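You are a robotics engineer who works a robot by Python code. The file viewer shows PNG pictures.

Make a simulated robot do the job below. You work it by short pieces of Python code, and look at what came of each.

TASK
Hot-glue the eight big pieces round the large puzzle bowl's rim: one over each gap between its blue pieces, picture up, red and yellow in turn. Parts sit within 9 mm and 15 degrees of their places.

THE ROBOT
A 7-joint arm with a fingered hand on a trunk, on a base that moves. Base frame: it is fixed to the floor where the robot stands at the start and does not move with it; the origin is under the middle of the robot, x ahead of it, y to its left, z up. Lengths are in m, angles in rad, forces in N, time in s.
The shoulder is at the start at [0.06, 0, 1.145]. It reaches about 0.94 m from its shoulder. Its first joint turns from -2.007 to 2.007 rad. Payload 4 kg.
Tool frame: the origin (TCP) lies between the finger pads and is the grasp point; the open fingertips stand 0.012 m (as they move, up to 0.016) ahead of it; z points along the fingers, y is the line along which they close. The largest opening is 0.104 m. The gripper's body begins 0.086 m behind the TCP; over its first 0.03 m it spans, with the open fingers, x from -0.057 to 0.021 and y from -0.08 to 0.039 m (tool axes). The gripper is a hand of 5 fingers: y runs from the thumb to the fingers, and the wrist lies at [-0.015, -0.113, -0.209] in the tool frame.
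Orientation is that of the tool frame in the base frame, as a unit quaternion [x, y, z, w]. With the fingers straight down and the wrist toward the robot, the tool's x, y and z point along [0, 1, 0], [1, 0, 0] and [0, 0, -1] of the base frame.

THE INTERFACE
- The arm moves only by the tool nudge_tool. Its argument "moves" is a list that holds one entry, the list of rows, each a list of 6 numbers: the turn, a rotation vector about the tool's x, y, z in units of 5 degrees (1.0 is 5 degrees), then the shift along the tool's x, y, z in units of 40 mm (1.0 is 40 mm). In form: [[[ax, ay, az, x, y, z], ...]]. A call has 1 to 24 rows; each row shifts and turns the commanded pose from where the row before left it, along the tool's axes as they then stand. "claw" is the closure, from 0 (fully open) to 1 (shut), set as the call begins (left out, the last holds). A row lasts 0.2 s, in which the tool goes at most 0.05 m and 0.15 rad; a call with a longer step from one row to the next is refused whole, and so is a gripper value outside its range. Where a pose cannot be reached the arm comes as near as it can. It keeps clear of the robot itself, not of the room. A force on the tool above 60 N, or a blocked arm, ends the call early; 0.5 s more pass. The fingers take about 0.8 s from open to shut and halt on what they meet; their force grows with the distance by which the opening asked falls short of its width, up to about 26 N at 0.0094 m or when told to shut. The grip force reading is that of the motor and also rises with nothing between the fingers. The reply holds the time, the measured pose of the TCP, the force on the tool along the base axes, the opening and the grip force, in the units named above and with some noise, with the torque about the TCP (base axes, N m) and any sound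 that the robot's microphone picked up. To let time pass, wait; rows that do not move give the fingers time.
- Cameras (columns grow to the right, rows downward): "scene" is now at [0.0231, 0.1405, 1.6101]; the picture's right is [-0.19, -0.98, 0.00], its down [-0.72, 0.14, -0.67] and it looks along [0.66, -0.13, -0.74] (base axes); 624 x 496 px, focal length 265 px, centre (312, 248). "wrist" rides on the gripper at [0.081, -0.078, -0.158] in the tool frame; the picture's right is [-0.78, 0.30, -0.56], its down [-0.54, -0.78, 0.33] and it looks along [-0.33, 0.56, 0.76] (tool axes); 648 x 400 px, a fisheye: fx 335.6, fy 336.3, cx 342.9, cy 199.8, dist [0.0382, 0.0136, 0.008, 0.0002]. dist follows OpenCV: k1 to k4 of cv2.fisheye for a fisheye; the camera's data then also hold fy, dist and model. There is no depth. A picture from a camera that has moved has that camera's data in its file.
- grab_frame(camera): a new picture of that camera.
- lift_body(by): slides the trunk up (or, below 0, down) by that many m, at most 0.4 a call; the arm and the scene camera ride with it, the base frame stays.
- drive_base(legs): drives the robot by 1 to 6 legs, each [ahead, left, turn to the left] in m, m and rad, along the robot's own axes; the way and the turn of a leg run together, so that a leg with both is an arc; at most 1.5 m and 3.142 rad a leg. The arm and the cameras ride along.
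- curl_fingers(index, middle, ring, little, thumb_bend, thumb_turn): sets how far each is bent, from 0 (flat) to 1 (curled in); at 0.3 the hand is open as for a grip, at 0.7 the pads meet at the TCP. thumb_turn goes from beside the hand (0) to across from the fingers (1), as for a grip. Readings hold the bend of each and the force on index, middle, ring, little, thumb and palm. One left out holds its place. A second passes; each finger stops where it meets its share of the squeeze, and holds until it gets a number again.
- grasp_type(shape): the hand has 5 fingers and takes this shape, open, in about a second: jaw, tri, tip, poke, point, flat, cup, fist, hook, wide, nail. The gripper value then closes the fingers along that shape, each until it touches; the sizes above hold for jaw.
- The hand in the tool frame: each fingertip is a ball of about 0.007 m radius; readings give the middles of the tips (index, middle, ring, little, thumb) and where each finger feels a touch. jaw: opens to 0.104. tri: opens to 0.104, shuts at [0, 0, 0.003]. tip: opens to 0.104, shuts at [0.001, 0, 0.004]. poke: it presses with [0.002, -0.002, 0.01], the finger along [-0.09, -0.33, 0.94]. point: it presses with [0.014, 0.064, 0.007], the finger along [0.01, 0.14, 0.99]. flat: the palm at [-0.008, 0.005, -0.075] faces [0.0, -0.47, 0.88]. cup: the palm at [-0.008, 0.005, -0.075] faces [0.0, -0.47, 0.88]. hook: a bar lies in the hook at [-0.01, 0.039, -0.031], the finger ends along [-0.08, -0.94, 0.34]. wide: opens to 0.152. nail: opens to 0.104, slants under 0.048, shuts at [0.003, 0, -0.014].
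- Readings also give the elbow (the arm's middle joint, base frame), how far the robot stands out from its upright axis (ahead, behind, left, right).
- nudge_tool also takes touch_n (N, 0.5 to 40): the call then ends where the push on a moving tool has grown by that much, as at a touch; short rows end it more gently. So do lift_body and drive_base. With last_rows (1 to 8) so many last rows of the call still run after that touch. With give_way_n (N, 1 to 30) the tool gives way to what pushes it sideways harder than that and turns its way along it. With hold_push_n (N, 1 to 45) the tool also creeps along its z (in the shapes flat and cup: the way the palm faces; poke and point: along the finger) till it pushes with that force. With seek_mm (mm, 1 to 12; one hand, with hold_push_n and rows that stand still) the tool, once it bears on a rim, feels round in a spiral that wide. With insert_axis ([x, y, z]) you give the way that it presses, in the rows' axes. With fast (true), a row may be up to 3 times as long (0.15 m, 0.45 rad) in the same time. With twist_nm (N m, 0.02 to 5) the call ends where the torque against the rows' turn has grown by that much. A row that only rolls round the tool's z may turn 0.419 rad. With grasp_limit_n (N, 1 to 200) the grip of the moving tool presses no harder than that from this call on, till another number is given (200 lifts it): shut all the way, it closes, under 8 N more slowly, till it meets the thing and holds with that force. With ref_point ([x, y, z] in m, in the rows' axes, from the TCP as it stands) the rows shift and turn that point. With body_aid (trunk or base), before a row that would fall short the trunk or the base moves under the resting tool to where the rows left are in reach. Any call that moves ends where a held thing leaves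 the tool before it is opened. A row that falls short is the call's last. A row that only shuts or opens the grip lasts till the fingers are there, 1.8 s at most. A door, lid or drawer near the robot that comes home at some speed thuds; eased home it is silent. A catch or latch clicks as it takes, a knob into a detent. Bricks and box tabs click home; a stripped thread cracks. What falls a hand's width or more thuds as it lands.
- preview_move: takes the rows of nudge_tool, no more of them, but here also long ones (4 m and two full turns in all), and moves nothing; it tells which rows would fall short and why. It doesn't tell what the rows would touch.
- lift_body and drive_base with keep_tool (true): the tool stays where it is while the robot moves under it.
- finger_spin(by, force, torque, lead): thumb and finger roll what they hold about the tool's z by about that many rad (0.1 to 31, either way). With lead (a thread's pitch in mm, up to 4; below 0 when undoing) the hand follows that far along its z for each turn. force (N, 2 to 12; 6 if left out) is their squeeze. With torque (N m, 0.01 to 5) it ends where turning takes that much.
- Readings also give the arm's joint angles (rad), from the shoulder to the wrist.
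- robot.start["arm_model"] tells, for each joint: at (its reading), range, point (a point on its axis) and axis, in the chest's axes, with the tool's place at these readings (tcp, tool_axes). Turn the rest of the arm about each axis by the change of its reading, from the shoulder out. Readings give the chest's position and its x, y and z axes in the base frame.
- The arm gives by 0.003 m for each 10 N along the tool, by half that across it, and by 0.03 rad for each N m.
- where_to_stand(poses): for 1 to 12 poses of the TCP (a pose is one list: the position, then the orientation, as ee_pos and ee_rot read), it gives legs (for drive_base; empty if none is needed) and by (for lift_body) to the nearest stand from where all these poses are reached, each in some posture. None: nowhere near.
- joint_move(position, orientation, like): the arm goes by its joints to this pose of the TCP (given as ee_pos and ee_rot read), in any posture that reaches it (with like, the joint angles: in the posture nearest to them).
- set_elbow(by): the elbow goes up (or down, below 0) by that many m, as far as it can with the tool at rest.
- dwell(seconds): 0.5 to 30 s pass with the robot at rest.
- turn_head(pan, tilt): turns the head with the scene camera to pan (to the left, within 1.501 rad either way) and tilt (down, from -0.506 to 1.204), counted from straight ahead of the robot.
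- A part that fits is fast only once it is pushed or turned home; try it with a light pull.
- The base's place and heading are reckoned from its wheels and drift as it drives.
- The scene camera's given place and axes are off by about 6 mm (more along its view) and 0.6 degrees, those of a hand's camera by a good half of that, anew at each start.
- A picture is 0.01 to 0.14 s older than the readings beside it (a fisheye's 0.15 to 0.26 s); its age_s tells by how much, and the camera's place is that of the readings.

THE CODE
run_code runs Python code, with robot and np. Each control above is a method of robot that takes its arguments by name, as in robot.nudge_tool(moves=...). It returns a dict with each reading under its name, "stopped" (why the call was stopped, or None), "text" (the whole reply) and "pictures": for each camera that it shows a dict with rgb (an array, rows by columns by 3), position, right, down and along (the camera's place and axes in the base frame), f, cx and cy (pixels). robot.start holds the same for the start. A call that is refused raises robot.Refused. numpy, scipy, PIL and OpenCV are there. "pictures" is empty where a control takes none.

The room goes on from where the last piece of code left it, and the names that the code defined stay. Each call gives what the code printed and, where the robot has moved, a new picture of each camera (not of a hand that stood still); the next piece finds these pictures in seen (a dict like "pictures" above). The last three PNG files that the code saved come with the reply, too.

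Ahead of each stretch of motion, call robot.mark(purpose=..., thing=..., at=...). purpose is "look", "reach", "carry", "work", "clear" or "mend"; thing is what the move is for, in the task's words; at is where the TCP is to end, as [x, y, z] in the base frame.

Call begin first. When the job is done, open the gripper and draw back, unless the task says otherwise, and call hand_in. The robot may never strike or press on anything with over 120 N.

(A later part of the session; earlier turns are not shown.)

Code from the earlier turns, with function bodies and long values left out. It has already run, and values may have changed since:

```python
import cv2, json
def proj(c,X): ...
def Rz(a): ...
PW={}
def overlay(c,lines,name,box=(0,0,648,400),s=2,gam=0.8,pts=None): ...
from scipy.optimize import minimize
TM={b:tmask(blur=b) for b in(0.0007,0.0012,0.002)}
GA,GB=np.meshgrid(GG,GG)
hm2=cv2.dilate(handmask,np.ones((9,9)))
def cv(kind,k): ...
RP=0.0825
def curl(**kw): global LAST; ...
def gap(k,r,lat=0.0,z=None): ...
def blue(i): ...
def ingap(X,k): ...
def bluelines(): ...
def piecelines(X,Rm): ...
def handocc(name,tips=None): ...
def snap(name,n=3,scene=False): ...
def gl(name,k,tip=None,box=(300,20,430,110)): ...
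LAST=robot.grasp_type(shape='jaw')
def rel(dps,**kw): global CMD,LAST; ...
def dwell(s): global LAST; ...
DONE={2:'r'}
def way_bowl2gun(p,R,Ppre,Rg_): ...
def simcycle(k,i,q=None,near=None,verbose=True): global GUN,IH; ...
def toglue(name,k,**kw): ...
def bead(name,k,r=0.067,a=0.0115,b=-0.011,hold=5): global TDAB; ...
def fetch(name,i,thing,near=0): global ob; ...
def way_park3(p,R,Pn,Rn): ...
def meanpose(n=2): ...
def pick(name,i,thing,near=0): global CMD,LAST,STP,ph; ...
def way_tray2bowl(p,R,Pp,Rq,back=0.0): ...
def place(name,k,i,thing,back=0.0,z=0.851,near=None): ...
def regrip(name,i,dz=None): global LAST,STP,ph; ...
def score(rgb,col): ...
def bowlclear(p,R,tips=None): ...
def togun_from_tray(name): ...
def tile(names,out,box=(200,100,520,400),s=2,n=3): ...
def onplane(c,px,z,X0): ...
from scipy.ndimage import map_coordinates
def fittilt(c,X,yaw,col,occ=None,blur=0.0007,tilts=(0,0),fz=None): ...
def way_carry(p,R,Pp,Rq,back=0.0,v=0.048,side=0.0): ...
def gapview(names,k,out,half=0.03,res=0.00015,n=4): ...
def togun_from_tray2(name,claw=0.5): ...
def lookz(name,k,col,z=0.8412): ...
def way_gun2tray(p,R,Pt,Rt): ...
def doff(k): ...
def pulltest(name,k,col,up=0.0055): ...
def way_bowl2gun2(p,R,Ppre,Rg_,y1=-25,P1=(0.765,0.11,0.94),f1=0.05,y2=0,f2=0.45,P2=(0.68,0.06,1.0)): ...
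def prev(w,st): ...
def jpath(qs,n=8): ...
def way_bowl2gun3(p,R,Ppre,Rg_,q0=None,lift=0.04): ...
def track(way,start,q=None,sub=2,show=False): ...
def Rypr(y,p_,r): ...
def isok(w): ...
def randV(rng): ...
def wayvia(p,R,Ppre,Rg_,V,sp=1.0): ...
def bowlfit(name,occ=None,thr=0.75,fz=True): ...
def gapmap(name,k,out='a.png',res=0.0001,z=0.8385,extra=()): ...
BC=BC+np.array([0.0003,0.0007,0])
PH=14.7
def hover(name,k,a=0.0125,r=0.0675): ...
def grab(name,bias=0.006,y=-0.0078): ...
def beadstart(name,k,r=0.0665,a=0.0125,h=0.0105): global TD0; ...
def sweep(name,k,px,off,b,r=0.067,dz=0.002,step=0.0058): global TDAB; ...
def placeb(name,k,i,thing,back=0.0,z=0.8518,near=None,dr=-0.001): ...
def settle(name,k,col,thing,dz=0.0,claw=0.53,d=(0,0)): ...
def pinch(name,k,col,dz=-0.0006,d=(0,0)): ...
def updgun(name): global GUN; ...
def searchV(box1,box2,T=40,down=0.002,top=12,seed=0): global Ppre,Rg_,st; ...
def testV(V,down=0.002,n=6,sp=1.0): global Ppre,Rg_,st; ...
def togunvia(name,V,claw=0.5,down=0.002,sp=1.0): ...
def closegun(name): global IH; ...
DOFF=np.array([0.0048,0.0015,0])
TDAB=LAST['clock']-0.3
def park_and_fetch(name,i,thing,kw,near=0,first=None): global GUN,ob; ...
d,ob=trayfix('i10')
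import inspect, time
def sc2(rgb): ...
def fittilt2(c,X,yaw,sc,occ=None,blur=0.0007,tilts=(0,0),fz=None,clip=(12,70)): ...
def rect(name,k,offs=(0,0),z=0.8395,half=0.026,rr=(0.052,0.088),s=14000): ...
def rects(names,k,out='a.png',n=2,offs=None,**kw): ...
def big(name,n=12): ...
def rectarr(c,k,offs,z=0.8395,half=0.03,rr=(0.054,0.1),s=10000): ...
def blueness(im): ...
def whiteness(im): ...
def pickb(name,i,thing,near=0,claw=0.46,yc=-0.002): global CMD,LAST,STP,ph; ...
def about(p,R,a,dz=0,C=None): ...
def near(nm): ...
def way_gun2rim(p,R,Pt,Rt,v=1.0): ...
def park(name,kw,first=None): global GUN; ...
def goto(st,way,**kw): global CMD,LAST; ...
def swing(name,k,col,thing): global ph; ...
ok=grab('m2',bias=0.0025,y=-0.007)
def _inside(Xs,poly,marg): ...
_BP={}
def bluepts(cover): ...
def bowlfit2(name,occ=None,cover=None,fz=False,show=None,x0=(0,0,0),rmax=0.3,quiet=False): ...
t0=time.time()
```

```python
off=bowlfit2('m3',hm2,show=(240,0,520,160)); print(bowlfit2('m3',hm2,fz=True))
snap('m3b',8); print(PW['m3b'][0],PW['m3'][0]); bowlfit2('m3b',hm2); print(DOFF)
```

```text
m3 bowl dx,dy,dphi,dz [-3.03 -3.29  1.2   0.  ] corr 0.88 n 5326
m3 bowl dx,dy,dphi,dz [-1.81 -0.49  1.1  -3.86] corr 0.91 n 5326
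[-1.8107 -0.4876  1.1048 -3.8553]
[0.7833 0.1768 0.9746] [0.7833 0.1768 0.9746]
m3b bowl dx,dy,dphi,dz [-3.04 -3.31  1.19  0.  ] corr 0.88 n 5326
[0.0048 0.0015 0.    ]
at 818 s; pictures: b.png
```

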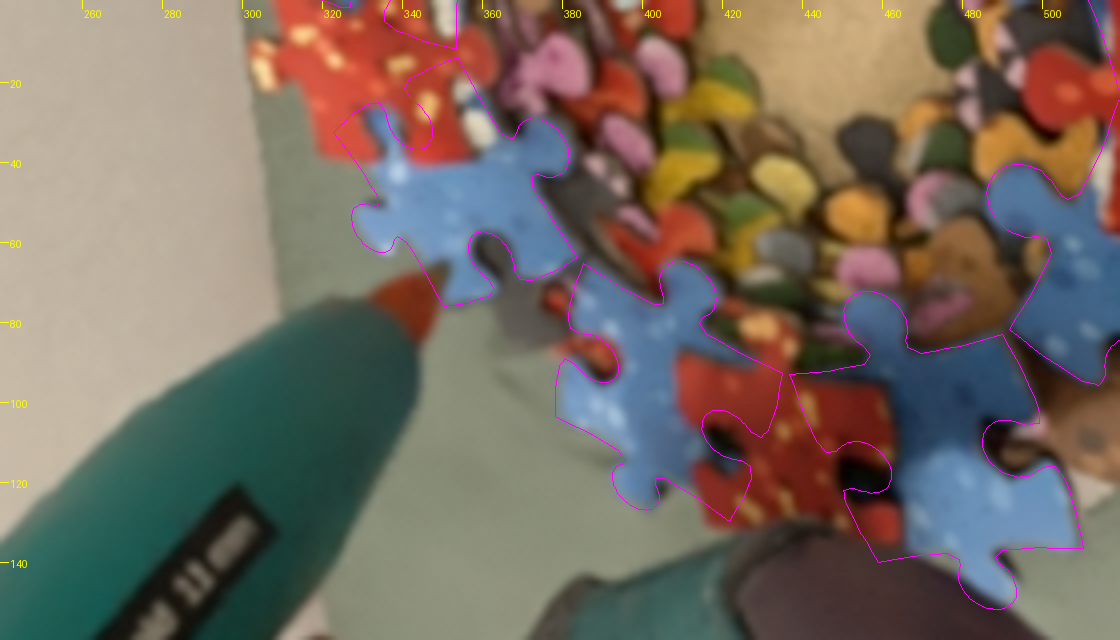

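```python
BC=BC+np.array([-0.0012,-0.0012,0]); PH=PH+0.3; DOFF=np.array([0.0033,0.0017,0]); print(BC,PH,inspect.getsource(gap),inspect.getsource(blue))
bowlfit_old=bowlfit
def bowlfit(name,occ=None,**kw): return bowlfit2(name,occ)
def startflow(name,k,a,r=0.0665,h=0.0115):
    global off
    T,Rg=beadstart(name,k,r=r,a=a,h=h); n2=name
    if LAST['finger forces'][0]<12.2:
        curl(middle=0.8); n2=name+'f'
        T,Rg=gl(n2,k,box=(300,10,430,100)); print('dab would land',ingap(T+doff(k),k)[:2])
    off=bowlfit2(n2,hm2); rects([name,n2],k,out='b.png',half=0.03,offs=[off,off]); return T,Rg
T,Rg=startflow('m4',1,-0.0135)
```

```text
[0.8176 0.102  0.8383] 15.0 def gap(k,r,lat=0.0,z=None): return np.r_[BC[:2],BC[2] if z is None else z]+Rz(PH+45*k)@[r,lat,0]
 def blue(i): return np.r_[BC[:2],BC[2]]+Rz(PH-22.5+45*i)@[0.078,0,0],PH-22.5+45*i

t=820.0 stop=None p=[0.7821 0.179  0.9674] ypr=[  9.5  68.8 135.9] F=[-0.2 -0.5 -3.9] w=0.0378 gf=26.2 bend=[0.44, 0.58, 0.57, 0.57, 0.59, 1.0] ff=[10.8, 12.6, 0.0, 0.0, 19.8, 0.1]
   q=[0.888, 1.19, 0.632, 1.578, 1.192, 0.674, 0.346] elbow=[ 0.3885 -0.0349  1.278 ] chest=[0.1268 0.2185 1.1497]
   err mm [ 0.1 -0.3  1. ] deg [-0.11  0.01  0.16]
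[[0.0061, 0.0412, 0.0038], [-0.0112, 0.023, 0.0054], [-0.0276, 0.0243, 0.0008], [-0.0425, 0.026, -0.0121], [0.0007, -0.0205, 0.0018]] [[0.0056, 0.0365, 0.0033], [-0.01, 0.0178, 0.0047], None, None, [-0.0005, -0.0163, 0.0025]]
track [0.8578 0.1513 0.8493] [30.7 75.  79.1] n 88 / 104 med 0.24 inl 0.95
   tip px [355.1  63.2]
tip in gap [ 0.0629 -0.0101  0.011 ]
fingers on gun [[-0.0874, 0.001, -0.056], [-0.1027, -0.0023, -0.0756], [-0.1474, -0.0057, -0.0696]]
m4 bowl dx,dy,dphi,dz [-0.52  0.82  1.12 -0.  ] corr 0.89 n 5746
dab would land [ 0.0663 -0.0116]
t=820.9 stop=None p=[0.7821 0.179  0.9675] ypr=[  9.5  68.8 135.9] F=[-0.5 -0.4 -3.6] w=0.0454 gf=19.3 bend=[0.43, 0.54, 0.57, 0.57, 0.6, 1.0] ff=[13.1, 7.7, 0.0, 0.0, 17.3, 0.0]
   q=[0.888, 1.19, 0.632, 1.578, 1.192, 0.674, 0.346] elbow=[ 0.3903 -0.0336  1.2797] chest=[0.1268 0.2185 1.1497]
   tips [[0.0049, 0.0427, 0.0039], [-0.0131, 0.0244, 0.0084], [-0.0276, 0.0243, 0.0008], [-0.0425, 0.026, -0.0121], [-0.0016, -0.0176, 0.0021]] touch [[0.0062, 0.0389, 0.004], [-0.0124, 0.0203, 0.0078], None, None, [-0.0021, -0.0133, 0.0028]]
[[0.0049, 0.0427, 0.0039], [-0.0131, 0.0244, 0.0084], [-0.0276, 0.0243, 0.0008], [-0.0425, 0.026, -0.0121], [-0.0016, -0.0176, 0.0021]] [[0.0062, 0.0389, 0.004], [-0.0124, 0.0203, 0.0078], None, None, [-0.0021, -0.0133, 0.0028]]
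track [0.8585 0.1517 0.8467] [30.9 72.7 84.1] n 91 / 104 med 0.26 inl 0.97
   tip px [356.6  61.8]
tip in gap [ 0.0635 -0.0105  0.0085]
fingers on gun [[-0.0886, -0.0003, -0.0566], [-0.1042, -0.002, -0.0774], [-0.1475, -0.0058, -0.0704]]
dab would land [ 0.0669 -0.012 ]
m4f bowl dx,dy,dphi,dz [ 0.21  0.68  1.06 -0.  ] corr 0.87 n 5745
at 821 s; pictures: scene, wrist, a.png, b.png
```

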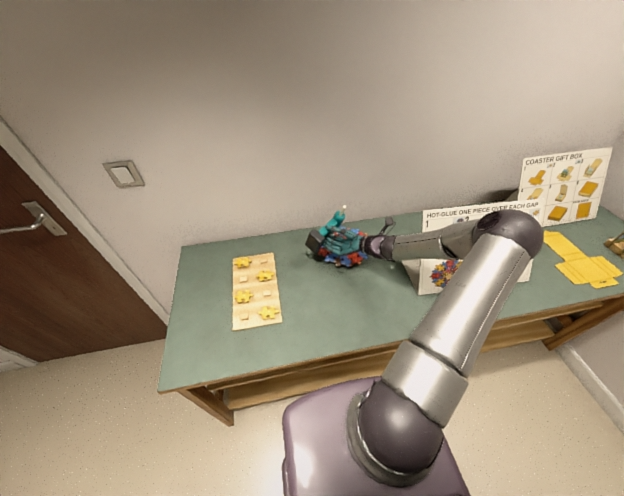

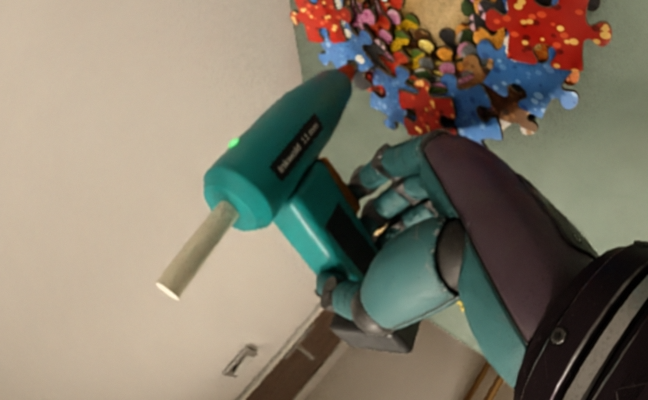

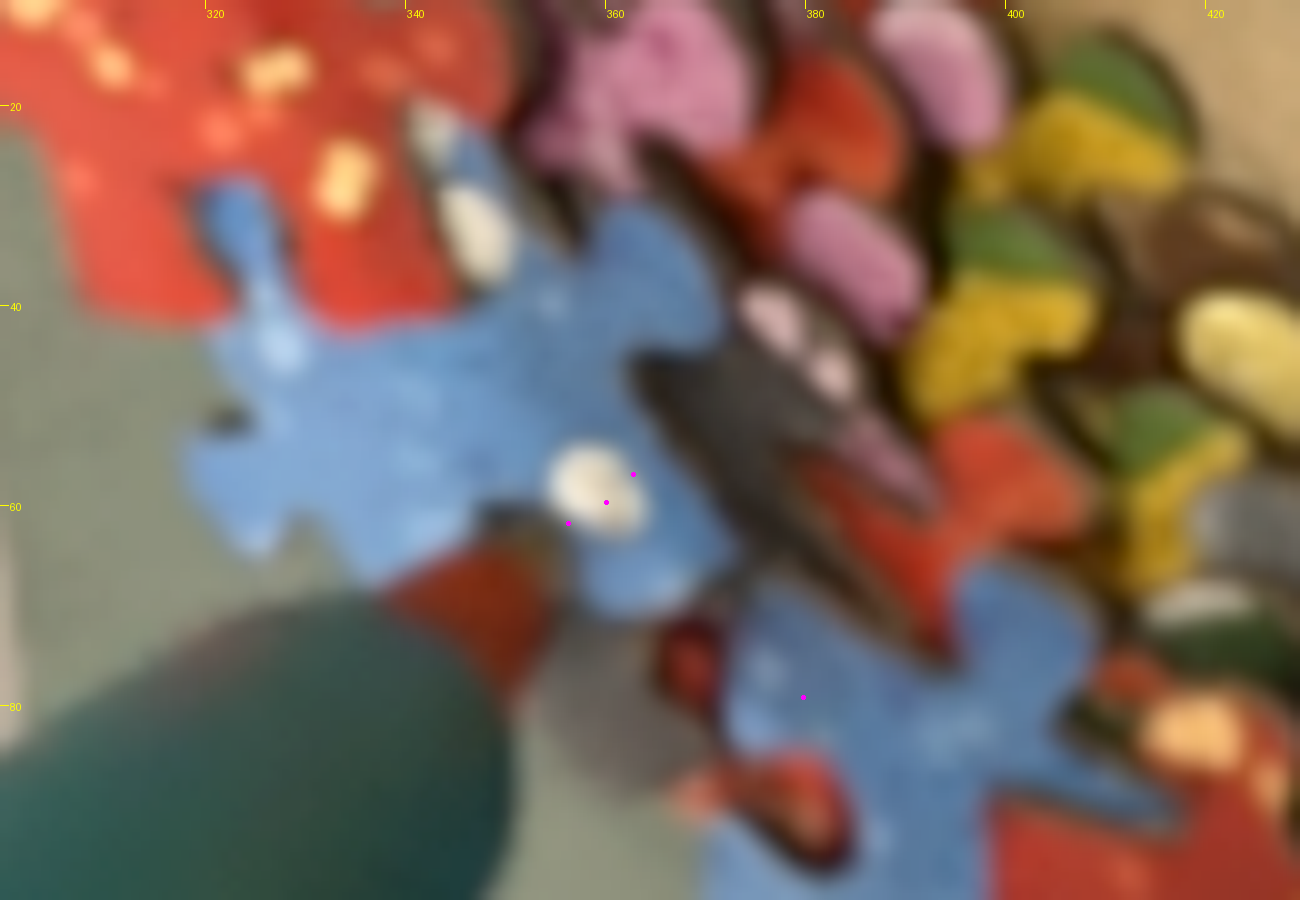

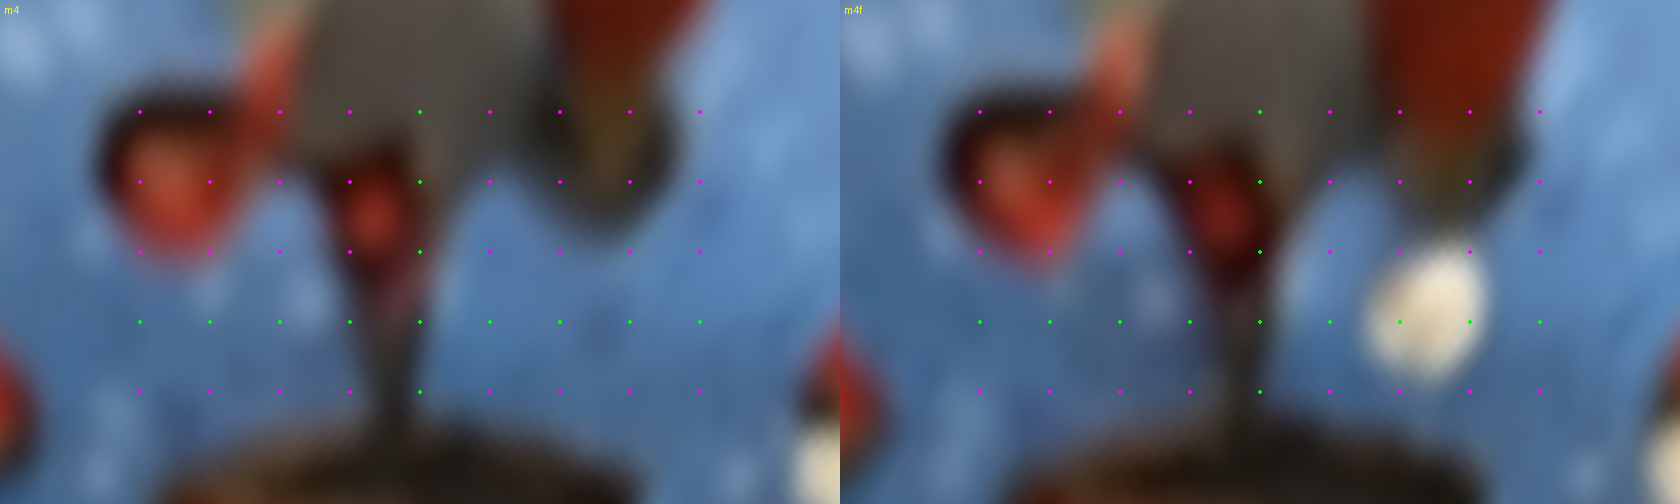

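```python
T,Rg=sweep('m4f',1,(359.3,58.5),off,0.016,r=0.0668,dz=0.002)
rects(['m4f','m4fs'],1,out='b.png',half=0.03,offs=[off,off])
if LAST['finger forces'][0]>12 and not LAST['stopped']:
    ok=park('m5',dict(grasp_limit_n=14))
    if ok: ok=fetch('m5',0,'yellow piece'); print(ok,ob)
    if ok: overlay(cv('W','m5b'),[piecelines(ob[i][0],Rz(ob[i][1])) for i in ob],'a.png',box=(200,60,500,360),s=3)
```

```text
first dab [ 0.0653 -0.0119]
t=822.4 stop=None p=[0.7576 0.1946 0.9697] ypr=[  9.4  68.8 136. ] F=[-0.4 -0.4 -3.7] w=0.0452 gf=18.9 bend=[0.43, 0.54, 0.57, 0.57, 0.6, 1.0] ff=[13.3, 7.7, 0.1, 0.1, 17.5, 0.1]
   q=[0.935, 1.175, 0.674, 1.688, 1.244, 0.625, 0.253] elbow=[ 0.375  -0.0427  1.2841] chest=[0.1267 0.2185 1.1497]
[[0.0049, 0.0427, 0.0039], [-0.0131, 0.0244, 0.0084], [-0.0276, 0.0243, 0.0008], [-0.0425, 0.026, -0.0121], [-0.0016, -0.0176, 0.0021]] [[0.0065, 0.038, 0.0038], [-0.0111, 0.0201, 0.0081], None, None, [-0.0021, -0.0138, 0.0017]]
track [0.8361 0.1674 0.8495] [29.8 72.7 81.4] n 91 / 104 med 0.26 inl 0.97
   tip px [354.6  61.8]
tip in gap [0.0659 0.0167 0.0112]
fingers on gun [[-0.0893, -0.0006, -0.0564], [-0.1051, -0.0017, -0.0772], [-0.1483, -0.0057, -0.0699]]
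   rows 11 {'table': (20, 8), 'bowl': (30, 3)} ik 0.0002 dq [0.6 0.3 0.2 0.4 0.8 0.3 1.6] q [ 1.54  1.44  0.62  1.84  0.61  0.94 -1.39]
t=825.1 stop=None p=[0.4957 0.1431 0.8761] ypr=[ 3.  -6.4 73.9] F=[ 0.7  0.5 -2.1] w=0.049 gf=13.7 bend=[0.4, 0.51, 0.57, 0.57, 0.59, 1.0] ff=[8.5, 4.2, 0.7, 0.1, 13.3, 0.0]
   q=[1.534, 1.443, 0.614, 1.831, 0.613, 0.948, -1.398] elbow=[ 0.195  -0.1303  1.1949] chest=[0.124  0.2182 1.1493]
   err mm [-1.   1.1  1. ] deg [0.15 0.29 0.  ]
   rows 11 fast took 2.7
track [0.6268 0.1501 0.9399] [3.1 1.4 3.1] n 92 / 104 med 0.25 inl 0.98
   tip px [357.5  62.2]
base corners z [0.8032 0.8058 0.801  0.8036]
t=829.6 stop=None p=[0.8227 0.4987 0.8491] ypr=[-2.  -0.2  0. ] F=[-1.6  0.5 -1.1] w=0.1007 gf=0.0 bend=[0.31, 0.3, 0.3, 0.3, 0.3, 0.97] ff=[0.1, 0.0, 0.0, 0.0, 0.0, 0.1]
   q=[-0.691, 1.203, -0.408, 1.121, -0.017, 0.312, 0.688] elbow=[0.4355 0.4258 1.274 ] chest=[0.127  0.2202 1.149 ]
   err mm [-0.2 -0.5 -0.9] deg [ 0.02 -0.16 -0.02]
   rows 15 fast took 4.5
t=830.5 stop=None p=[0.8226 0.4986 0.8491] ypr=[-2.  -0.2  0. ] F=[-0.6 -0.4 -1.3] w=0.1007 gf=0.1 bend=[0.31, 0.3, 0.93, 0.93, 0.3, 0.97] ff=[0.0, 0.0, 0.0, 0.1, 0.0, 0.0]
   q=[-0.691, 1.203, -0.408, 1.122, -0.017, 0.312, 0.689] elbow=[0.4355 0.4258 1.274 ] chest=[0.127  0.2203 1.149 ]
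{0: ([1.8, -1.0], np.float64(1.0), np.float64(0.92))} offset [ 1.8731 -1.1103 -0.4   ] rms 0.49
age 8.399999999999977
True {0: (array([0.8217, 0.4983, 0.8159]), np.float64(89.06028225446413), np.float64(0.9215766430475056), np.float64(0.9848704329631418))}
at 831 s; pictures: scene, wrist, b.png, a.png
```

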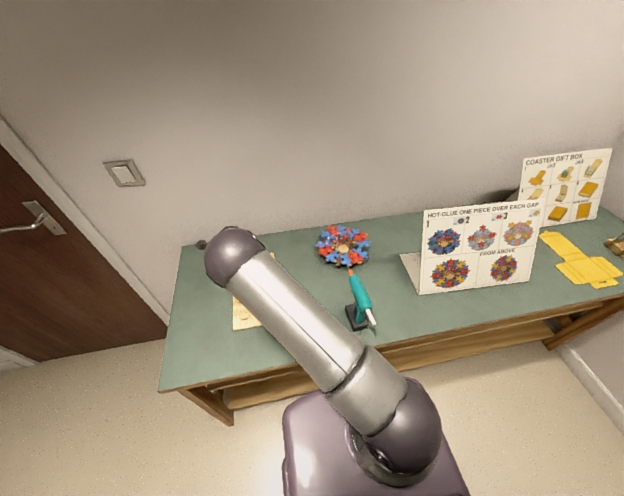

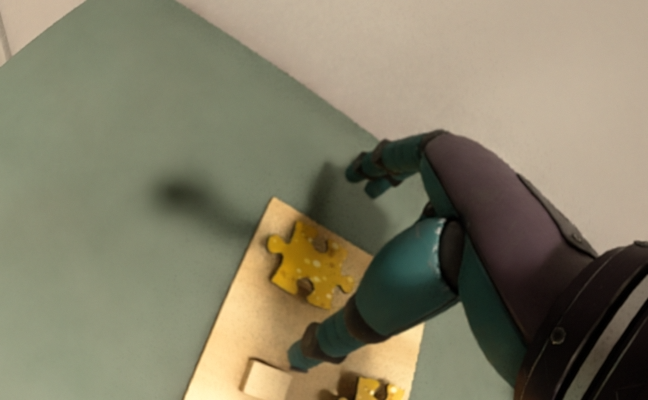

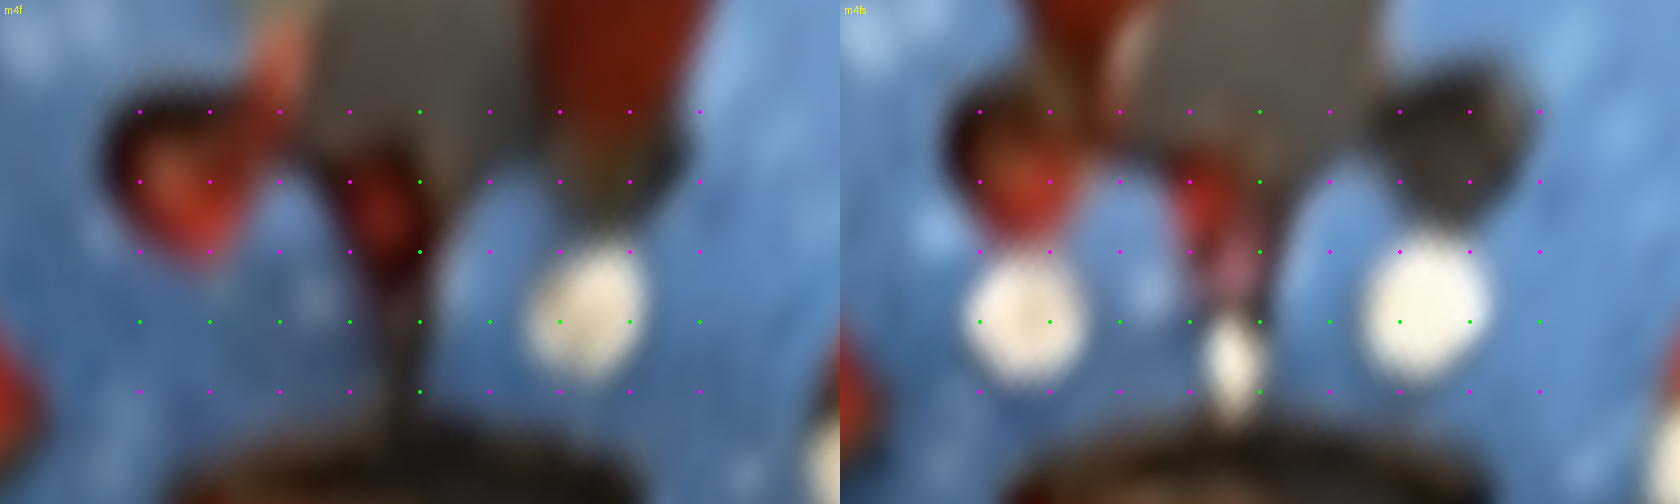

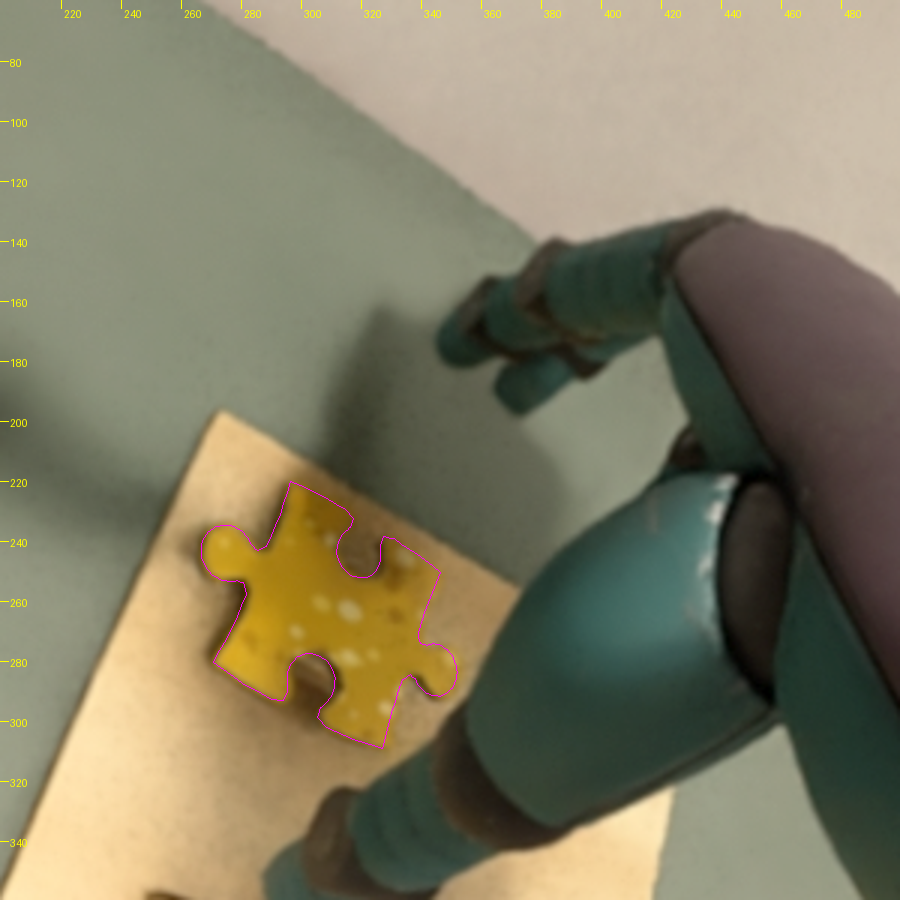

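```python
ok=pickb('m6',0,'yellow piece'); print(ok)
if ok: r=placeb('m7',1,0,'yellow piece',dr=-0.0005)
```

```text
t=831.8 stop=None p=[0.8225 0.4986 0.8206] ypr=[-0.8 -0.1 -0.1] F=[-0.9  0.6  0.3] w=0.0586 gf=8.7 bend=[0.49, 0.5, 0.95, 0.96, 0.46, 0.99] ff=[0.0, 0.0, 0.0, 0.0, 0.1, 0.0]
   q=[-0.681, 1.26, -0.401, 1.096, -0.017, 0.274, 0.686] elbow=[0.4452 0.4297 1.255 ] chest=[0.127  0.2202 1.149 ]
   err mm [-0.2 -0.1 -0.4] deg [-0.07 -0.09  0.1 ]
   err avg [-0.7  0.5 -0.9] [[0.0092, 0.035, 0.0046], [-0.0091, 0.0345, 0.0044], [-0.0252, -0.0072, -0.0548], [-0.0355, -0.008, -0.0617], [0.0008, -0.0381, 0.0031]] None
t=833.5 stop=None p=[0.8223 0.4975 0.8218] ypr=[-0.8 -0.1 -0.1] F=[-0.8  0.6 -0.8] w=0.04 gf=6.6 bend=[0.56, 0.56, 1.0, 1.0, 0.55, 1.0] ff=[3.2, 3.1, 0.1, 0.0, 7.1, 0.0]
   q=[-0.682, 1.258, -0.401, 1.098, -0.017, 0.274, 0.688] elbow=[0.4419 0.4264 1.2591] chest=[0.127  0.2203 1.149 ]
[[0.0084, 0.0246, 0.0043], [-0.0087, 0.0245, 0.0044], [-0.0246, -0.0078, -0.0617], [-0.0357, -0.0076, -0.0675], [0.0, -0.0297, 0.0031]] [[0.0088, 0.0203, 0.0033], [-0.0097, 0.02, 0.0037], None, None, [-0.0004, -0.0258, 0.0027]]
in hand [ 0.0007 -0.0044  0.0013] 0.8 0.91 0.54
z 0.8211188890327801 age 11.399999999999977
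True
   rows 10 {'table': (39, 9), 'tray': (33, 2), 'bowl': (-6, 9)} ik 0.0001 dq [0.5 0.4 0.1 0.4 0.1 0.1 0.1] q [-0.24  1.17 -0.44  1.2   0.04  0.28  0.64]
t=836.6 stop=None p=[0.8634 0.1714 0.8539] ypr=[-29.1   0.2  -0.4] F=[ 0.7 -0.4  1.1] w=0.0399 gf=6.8 bend=[0.56, 0.56, 1.0, 1.0, 0.55, 1.0] ff=[3.2, 3.0, 0.1, 0.0, 7.0, 0.0]
   q=[-0.23, 1.161, -0.422, 1.204, 0.009, 0.278, 0.654] elbow=[0.4945 0.2905 1.2875] chest=[0.1266 0.2198 1.1481]
   err mm [1.3 1.1 2.1] rows 10 took 3.1
[[0.0084, 0.0246, 0.0043], [-0.0087, 0.0245, 0.0044], [-0.0248, -0.0033, -0.0659], [-0.0371, -0.0061, -0.0694], [0.0, -0.0297, 0.0031]] [[0.008, 0.0204, 0.0037], [-0.0095, 0.0205, 0.0047], None, None, [0.0001, -0.0257, 0.0029]]
ring offsets []
piece in gap [ 0.0823 -0.0005] 0.4 [0.92 0.55] uv err [ 0.0003 -0.0004]
z 0.8541708913876169 age 14.5
at 837 s; pictures: scene, wrist, a.png
```

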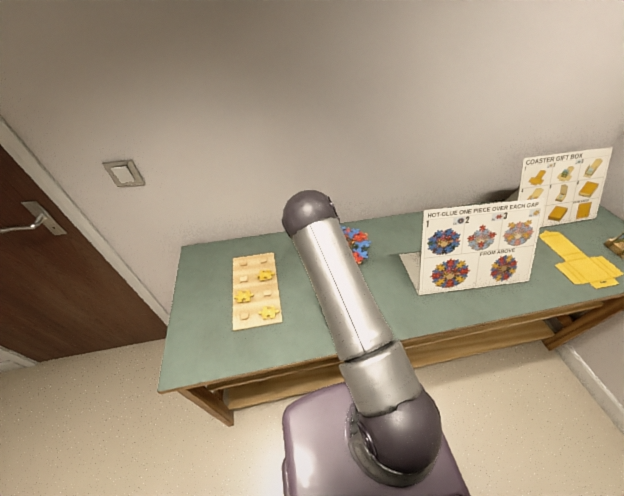

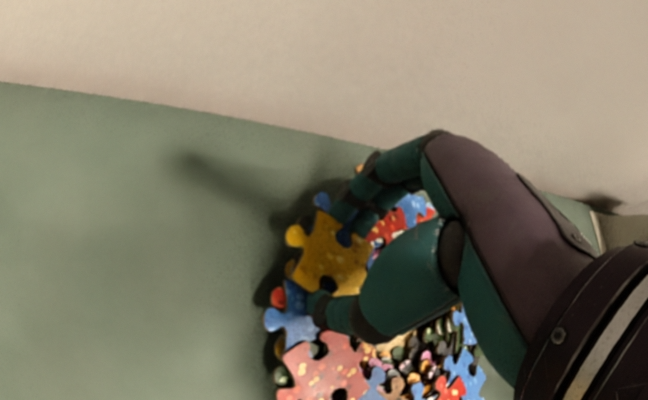

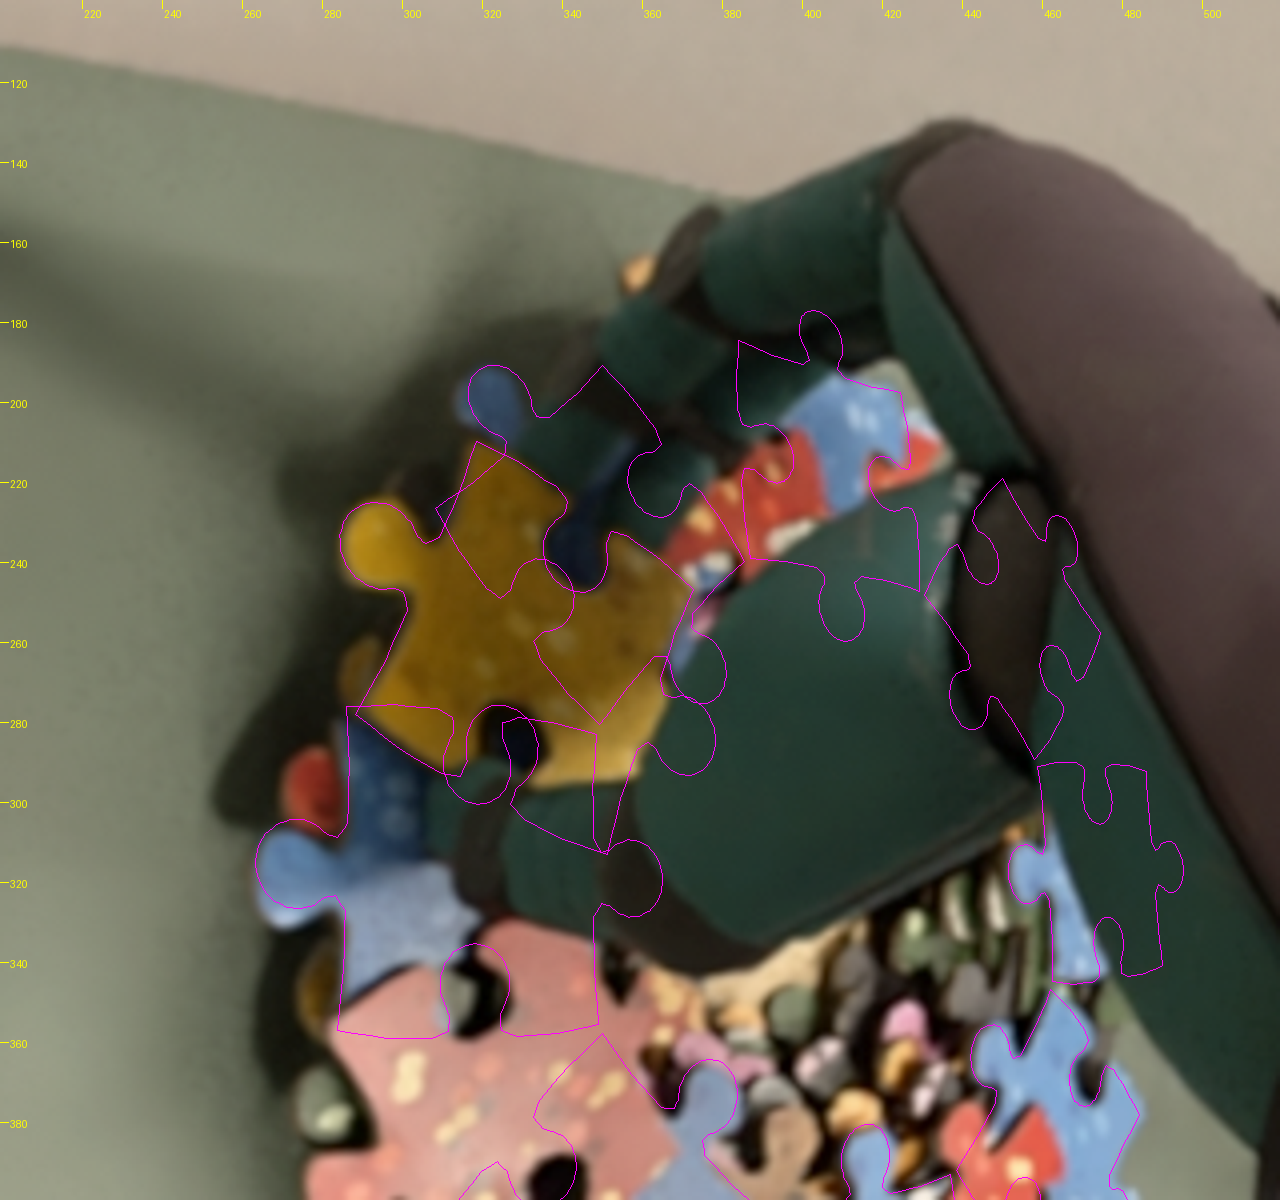

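```python
def setpress(name,k,col,thing,z0,claw=0.56):
    r=settle(name,k,col,thing,dz=min(0.0,0.8518-z0),claw=claw)
    g=ingap(r[0],k) if r else None
    if r and abs(g[0]-RP)<0.006 and abs(g[1])<0.005:
        z=PW[name][0][2]
        r=pinch(name+'p',k,col,dz=float(np.clip(0.8510-z,-0.002,-0.0004)))
        F=LAST['contact_force'][2]
        if F<3.2: rel([[0,0,-min(0.0015,(4.2-F)*0.00055)]]); print('age',LAST['clock']-TDAB)
    return r
r=setpress('m8',1,'y','yellow piece',PW['m7'][0][2])
```

```text
t=837.6 stop=None p=[0.8625 0.1725 0.8516] ypr=[-29.1   0.2  -0.4] F=[0.4 0.2 0. ] w=0.0449 gf=0.1 bend=[0.53, 0.53, 1.0, 1.0, 0.52, 1.0] ff=[0.1, 0.0, 0.0, 0.0, 0.1, 0.0]
   q=[-0.23, 1.168, -0.422, 1.199, 0.01, 0.278, 0.656] elbow=[0.4967 0.2916 1.2848] chest=[0.1267 0.2197 1.1481]
age 15.5 [[0.0081, 0.0293, 0.0044], [-0.0092, 0.03, 0.0046], [-0.0243, -0.0069, -0.0623], [-0.0369, -0.0057, -0.068], [0.0002, -0.0323, 0.0036]]
ring offsets []
piece in gap [ 0.0832 -0.0013] -0.4 [0.94 0.67] uv err [ 0.0015 -0.    ]
in tool [ 0.0004 -0.0039  0.0104]
t=839.1 stop=None p=[0.8624 0.1723 0.8519] ypr=[-29.1  -0.1  -0.4] F=[ 0.2 -0.5  3.1] w=0.0294 gf=7.5 bend=[0.6, 0.58, 0.98, 0.99, 0.58, 1.0] ff=[4.5, 3.3, 0.1, 0.1, 6.7, 0.0]
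   q=[-0.234, 1.168, -0.426, 1.201, 0.01, 0.274, 0.66] elbow=[0.4961 0.2922 1.2863] chest=[0.1263 0.2198 1.1481]
age 17.0 [[0.0095, 0.0199, 0.0036], [-0.0081, 0.0233, 0.0046], [-0.0245, -0.0075, -0.06], [-0.0362, -0.0067, -0.0654], [0.0017, -0.0227, 0.0035]] [[0.0099, 0.0197, 0.0104], [-0.0095, 0.0207, 0.0112], None, None, [-0.0001, -0.0254, 0.0119]]
ring offsets []
piece in gap [ 0.0829 -0.0013] -0.5 [0.9  0.57] uv err [ 0.0014 -0.0003]
[0.8636 0.1712 0.852 ]
t=839.6 stop=None p=[0.8623 0.1724 0.8519] ypr=[-29.3  -0.1  -0.3] F=[0.7 0.5 3.3] w=0.0291 gf=7.7 bend=[0.6, 0.58, 1.0, 1.0, 0.59, 1.0] ff=[4.1, 3.6, 0.0, 0.0, 6.9, 0.0]
   q=[-0.236, 1.168, -0.428, 1.203, 0.01, 0.272, 0.661] elbow=[0.4982 0.2922 1.2876] chest=[0.1262 0.2198 1.1481]
age 17.5
at 840 s; pictures: scene, wrist, a.png
```

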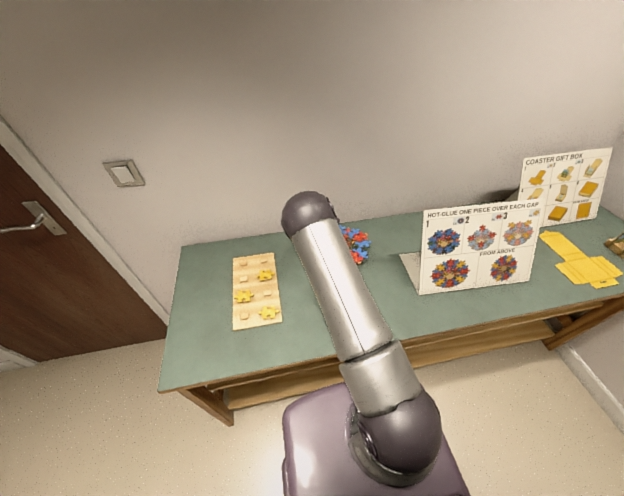

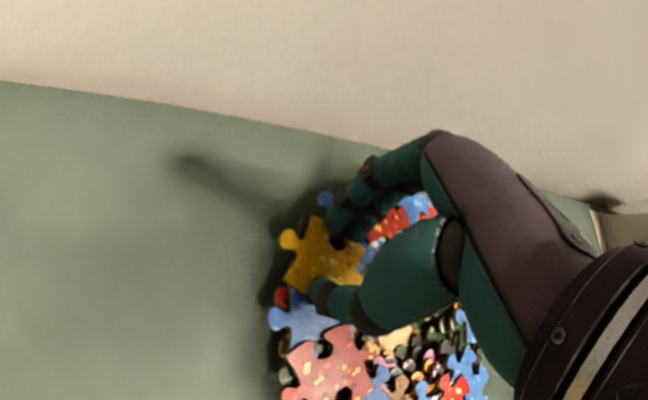

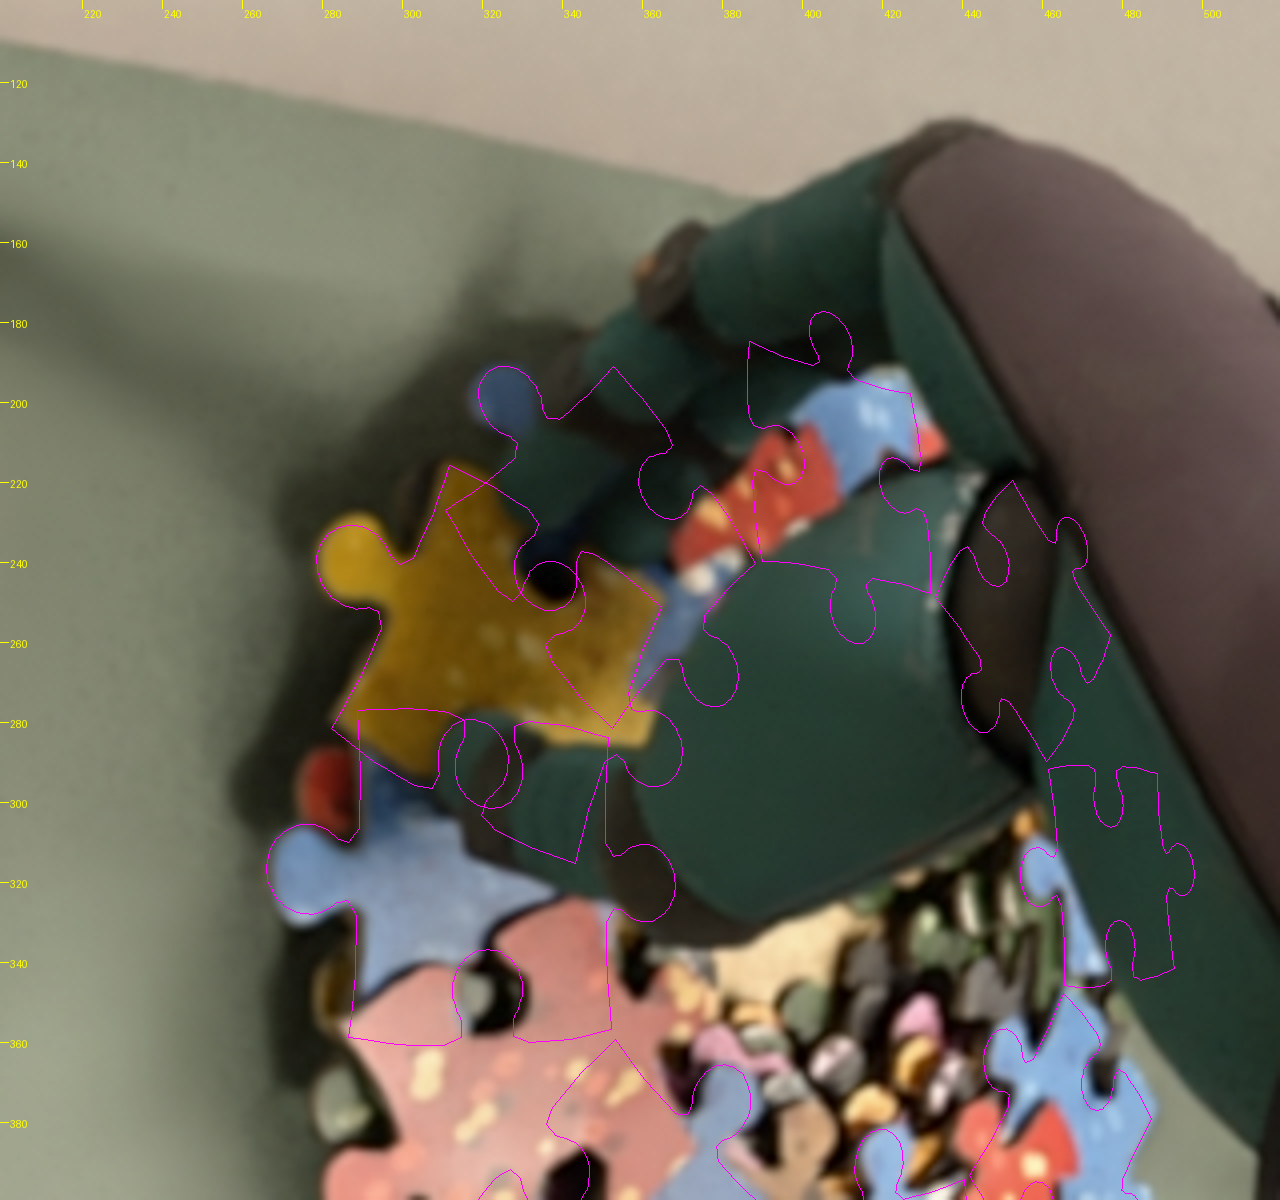

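```python
dwell(25)
snap('m9',4)
r=pulltest('m10',1,'y',up=0.006)
tile(['m9','m10'],'b.png',box=(250,180,430,390),s=4,n=2)
```

```text
t=864.6 stop=None p=[0.8624 0.1723 0.8519] ypr=[-29.2  -0.3  -0.2] F=[-0.7  0.1  3.3] w=0.029 gf=7.8 bend=[0.6, 0.58, 1.0, 1.0, 0.59, 1.0] ff=[4.6, 3.7, 0.0, 0.0, 7.3, 0.0]
   q=[-0.236, 1.168, -0.428, 1.203, 0.01, 0.272, 0.661] elbow=[0.4982 0.2922 1.2876] chest=[0.1262 0.2198 1.1481]
t=866.1 stop=None p=[0.8647 0.1707 0.8538] ypr=[-29.1  -0.   -0.5] F=[-0.2 -0.3 -1.7] w=0.0287 gf=5.0 bend=[0.6, 0.58, 1.0, 1.0, 0.59, 1.0] ff=[1.3, 2.2, 0.1, 0.0, 4.0, 0.0]
   q=[-0.234, 1.159, -0.426, 1.204, 0.009, 0.279, 0.658] elbow=[0.4983 0.2915 1.2909] chest=[0.1268 0.2196 1.1481]
[[0.0089, 0.0216, 0.004], [-0.009, 0.0232, 0.0039], [-0.0254, -0.0046, -0.0642], [-0.037, -0.0052, -0.0702], [0.0017, -0.0227, 0.0035]] [[0.0104, 0.021, 0.0114], [-0.0096, 0.021, 0.0117], None, None, [0.0017, -0.0244, 0.0118]]
ring offsets []
piece in gap [ 0.0818 -0.0034] -1.1 [0.85 0.61] uv err [ 0.0026 -0.0023]
[0.8641 0.1714 0.8554]
at 866 s; pictures: scene, wrist, a.png, b.png
```

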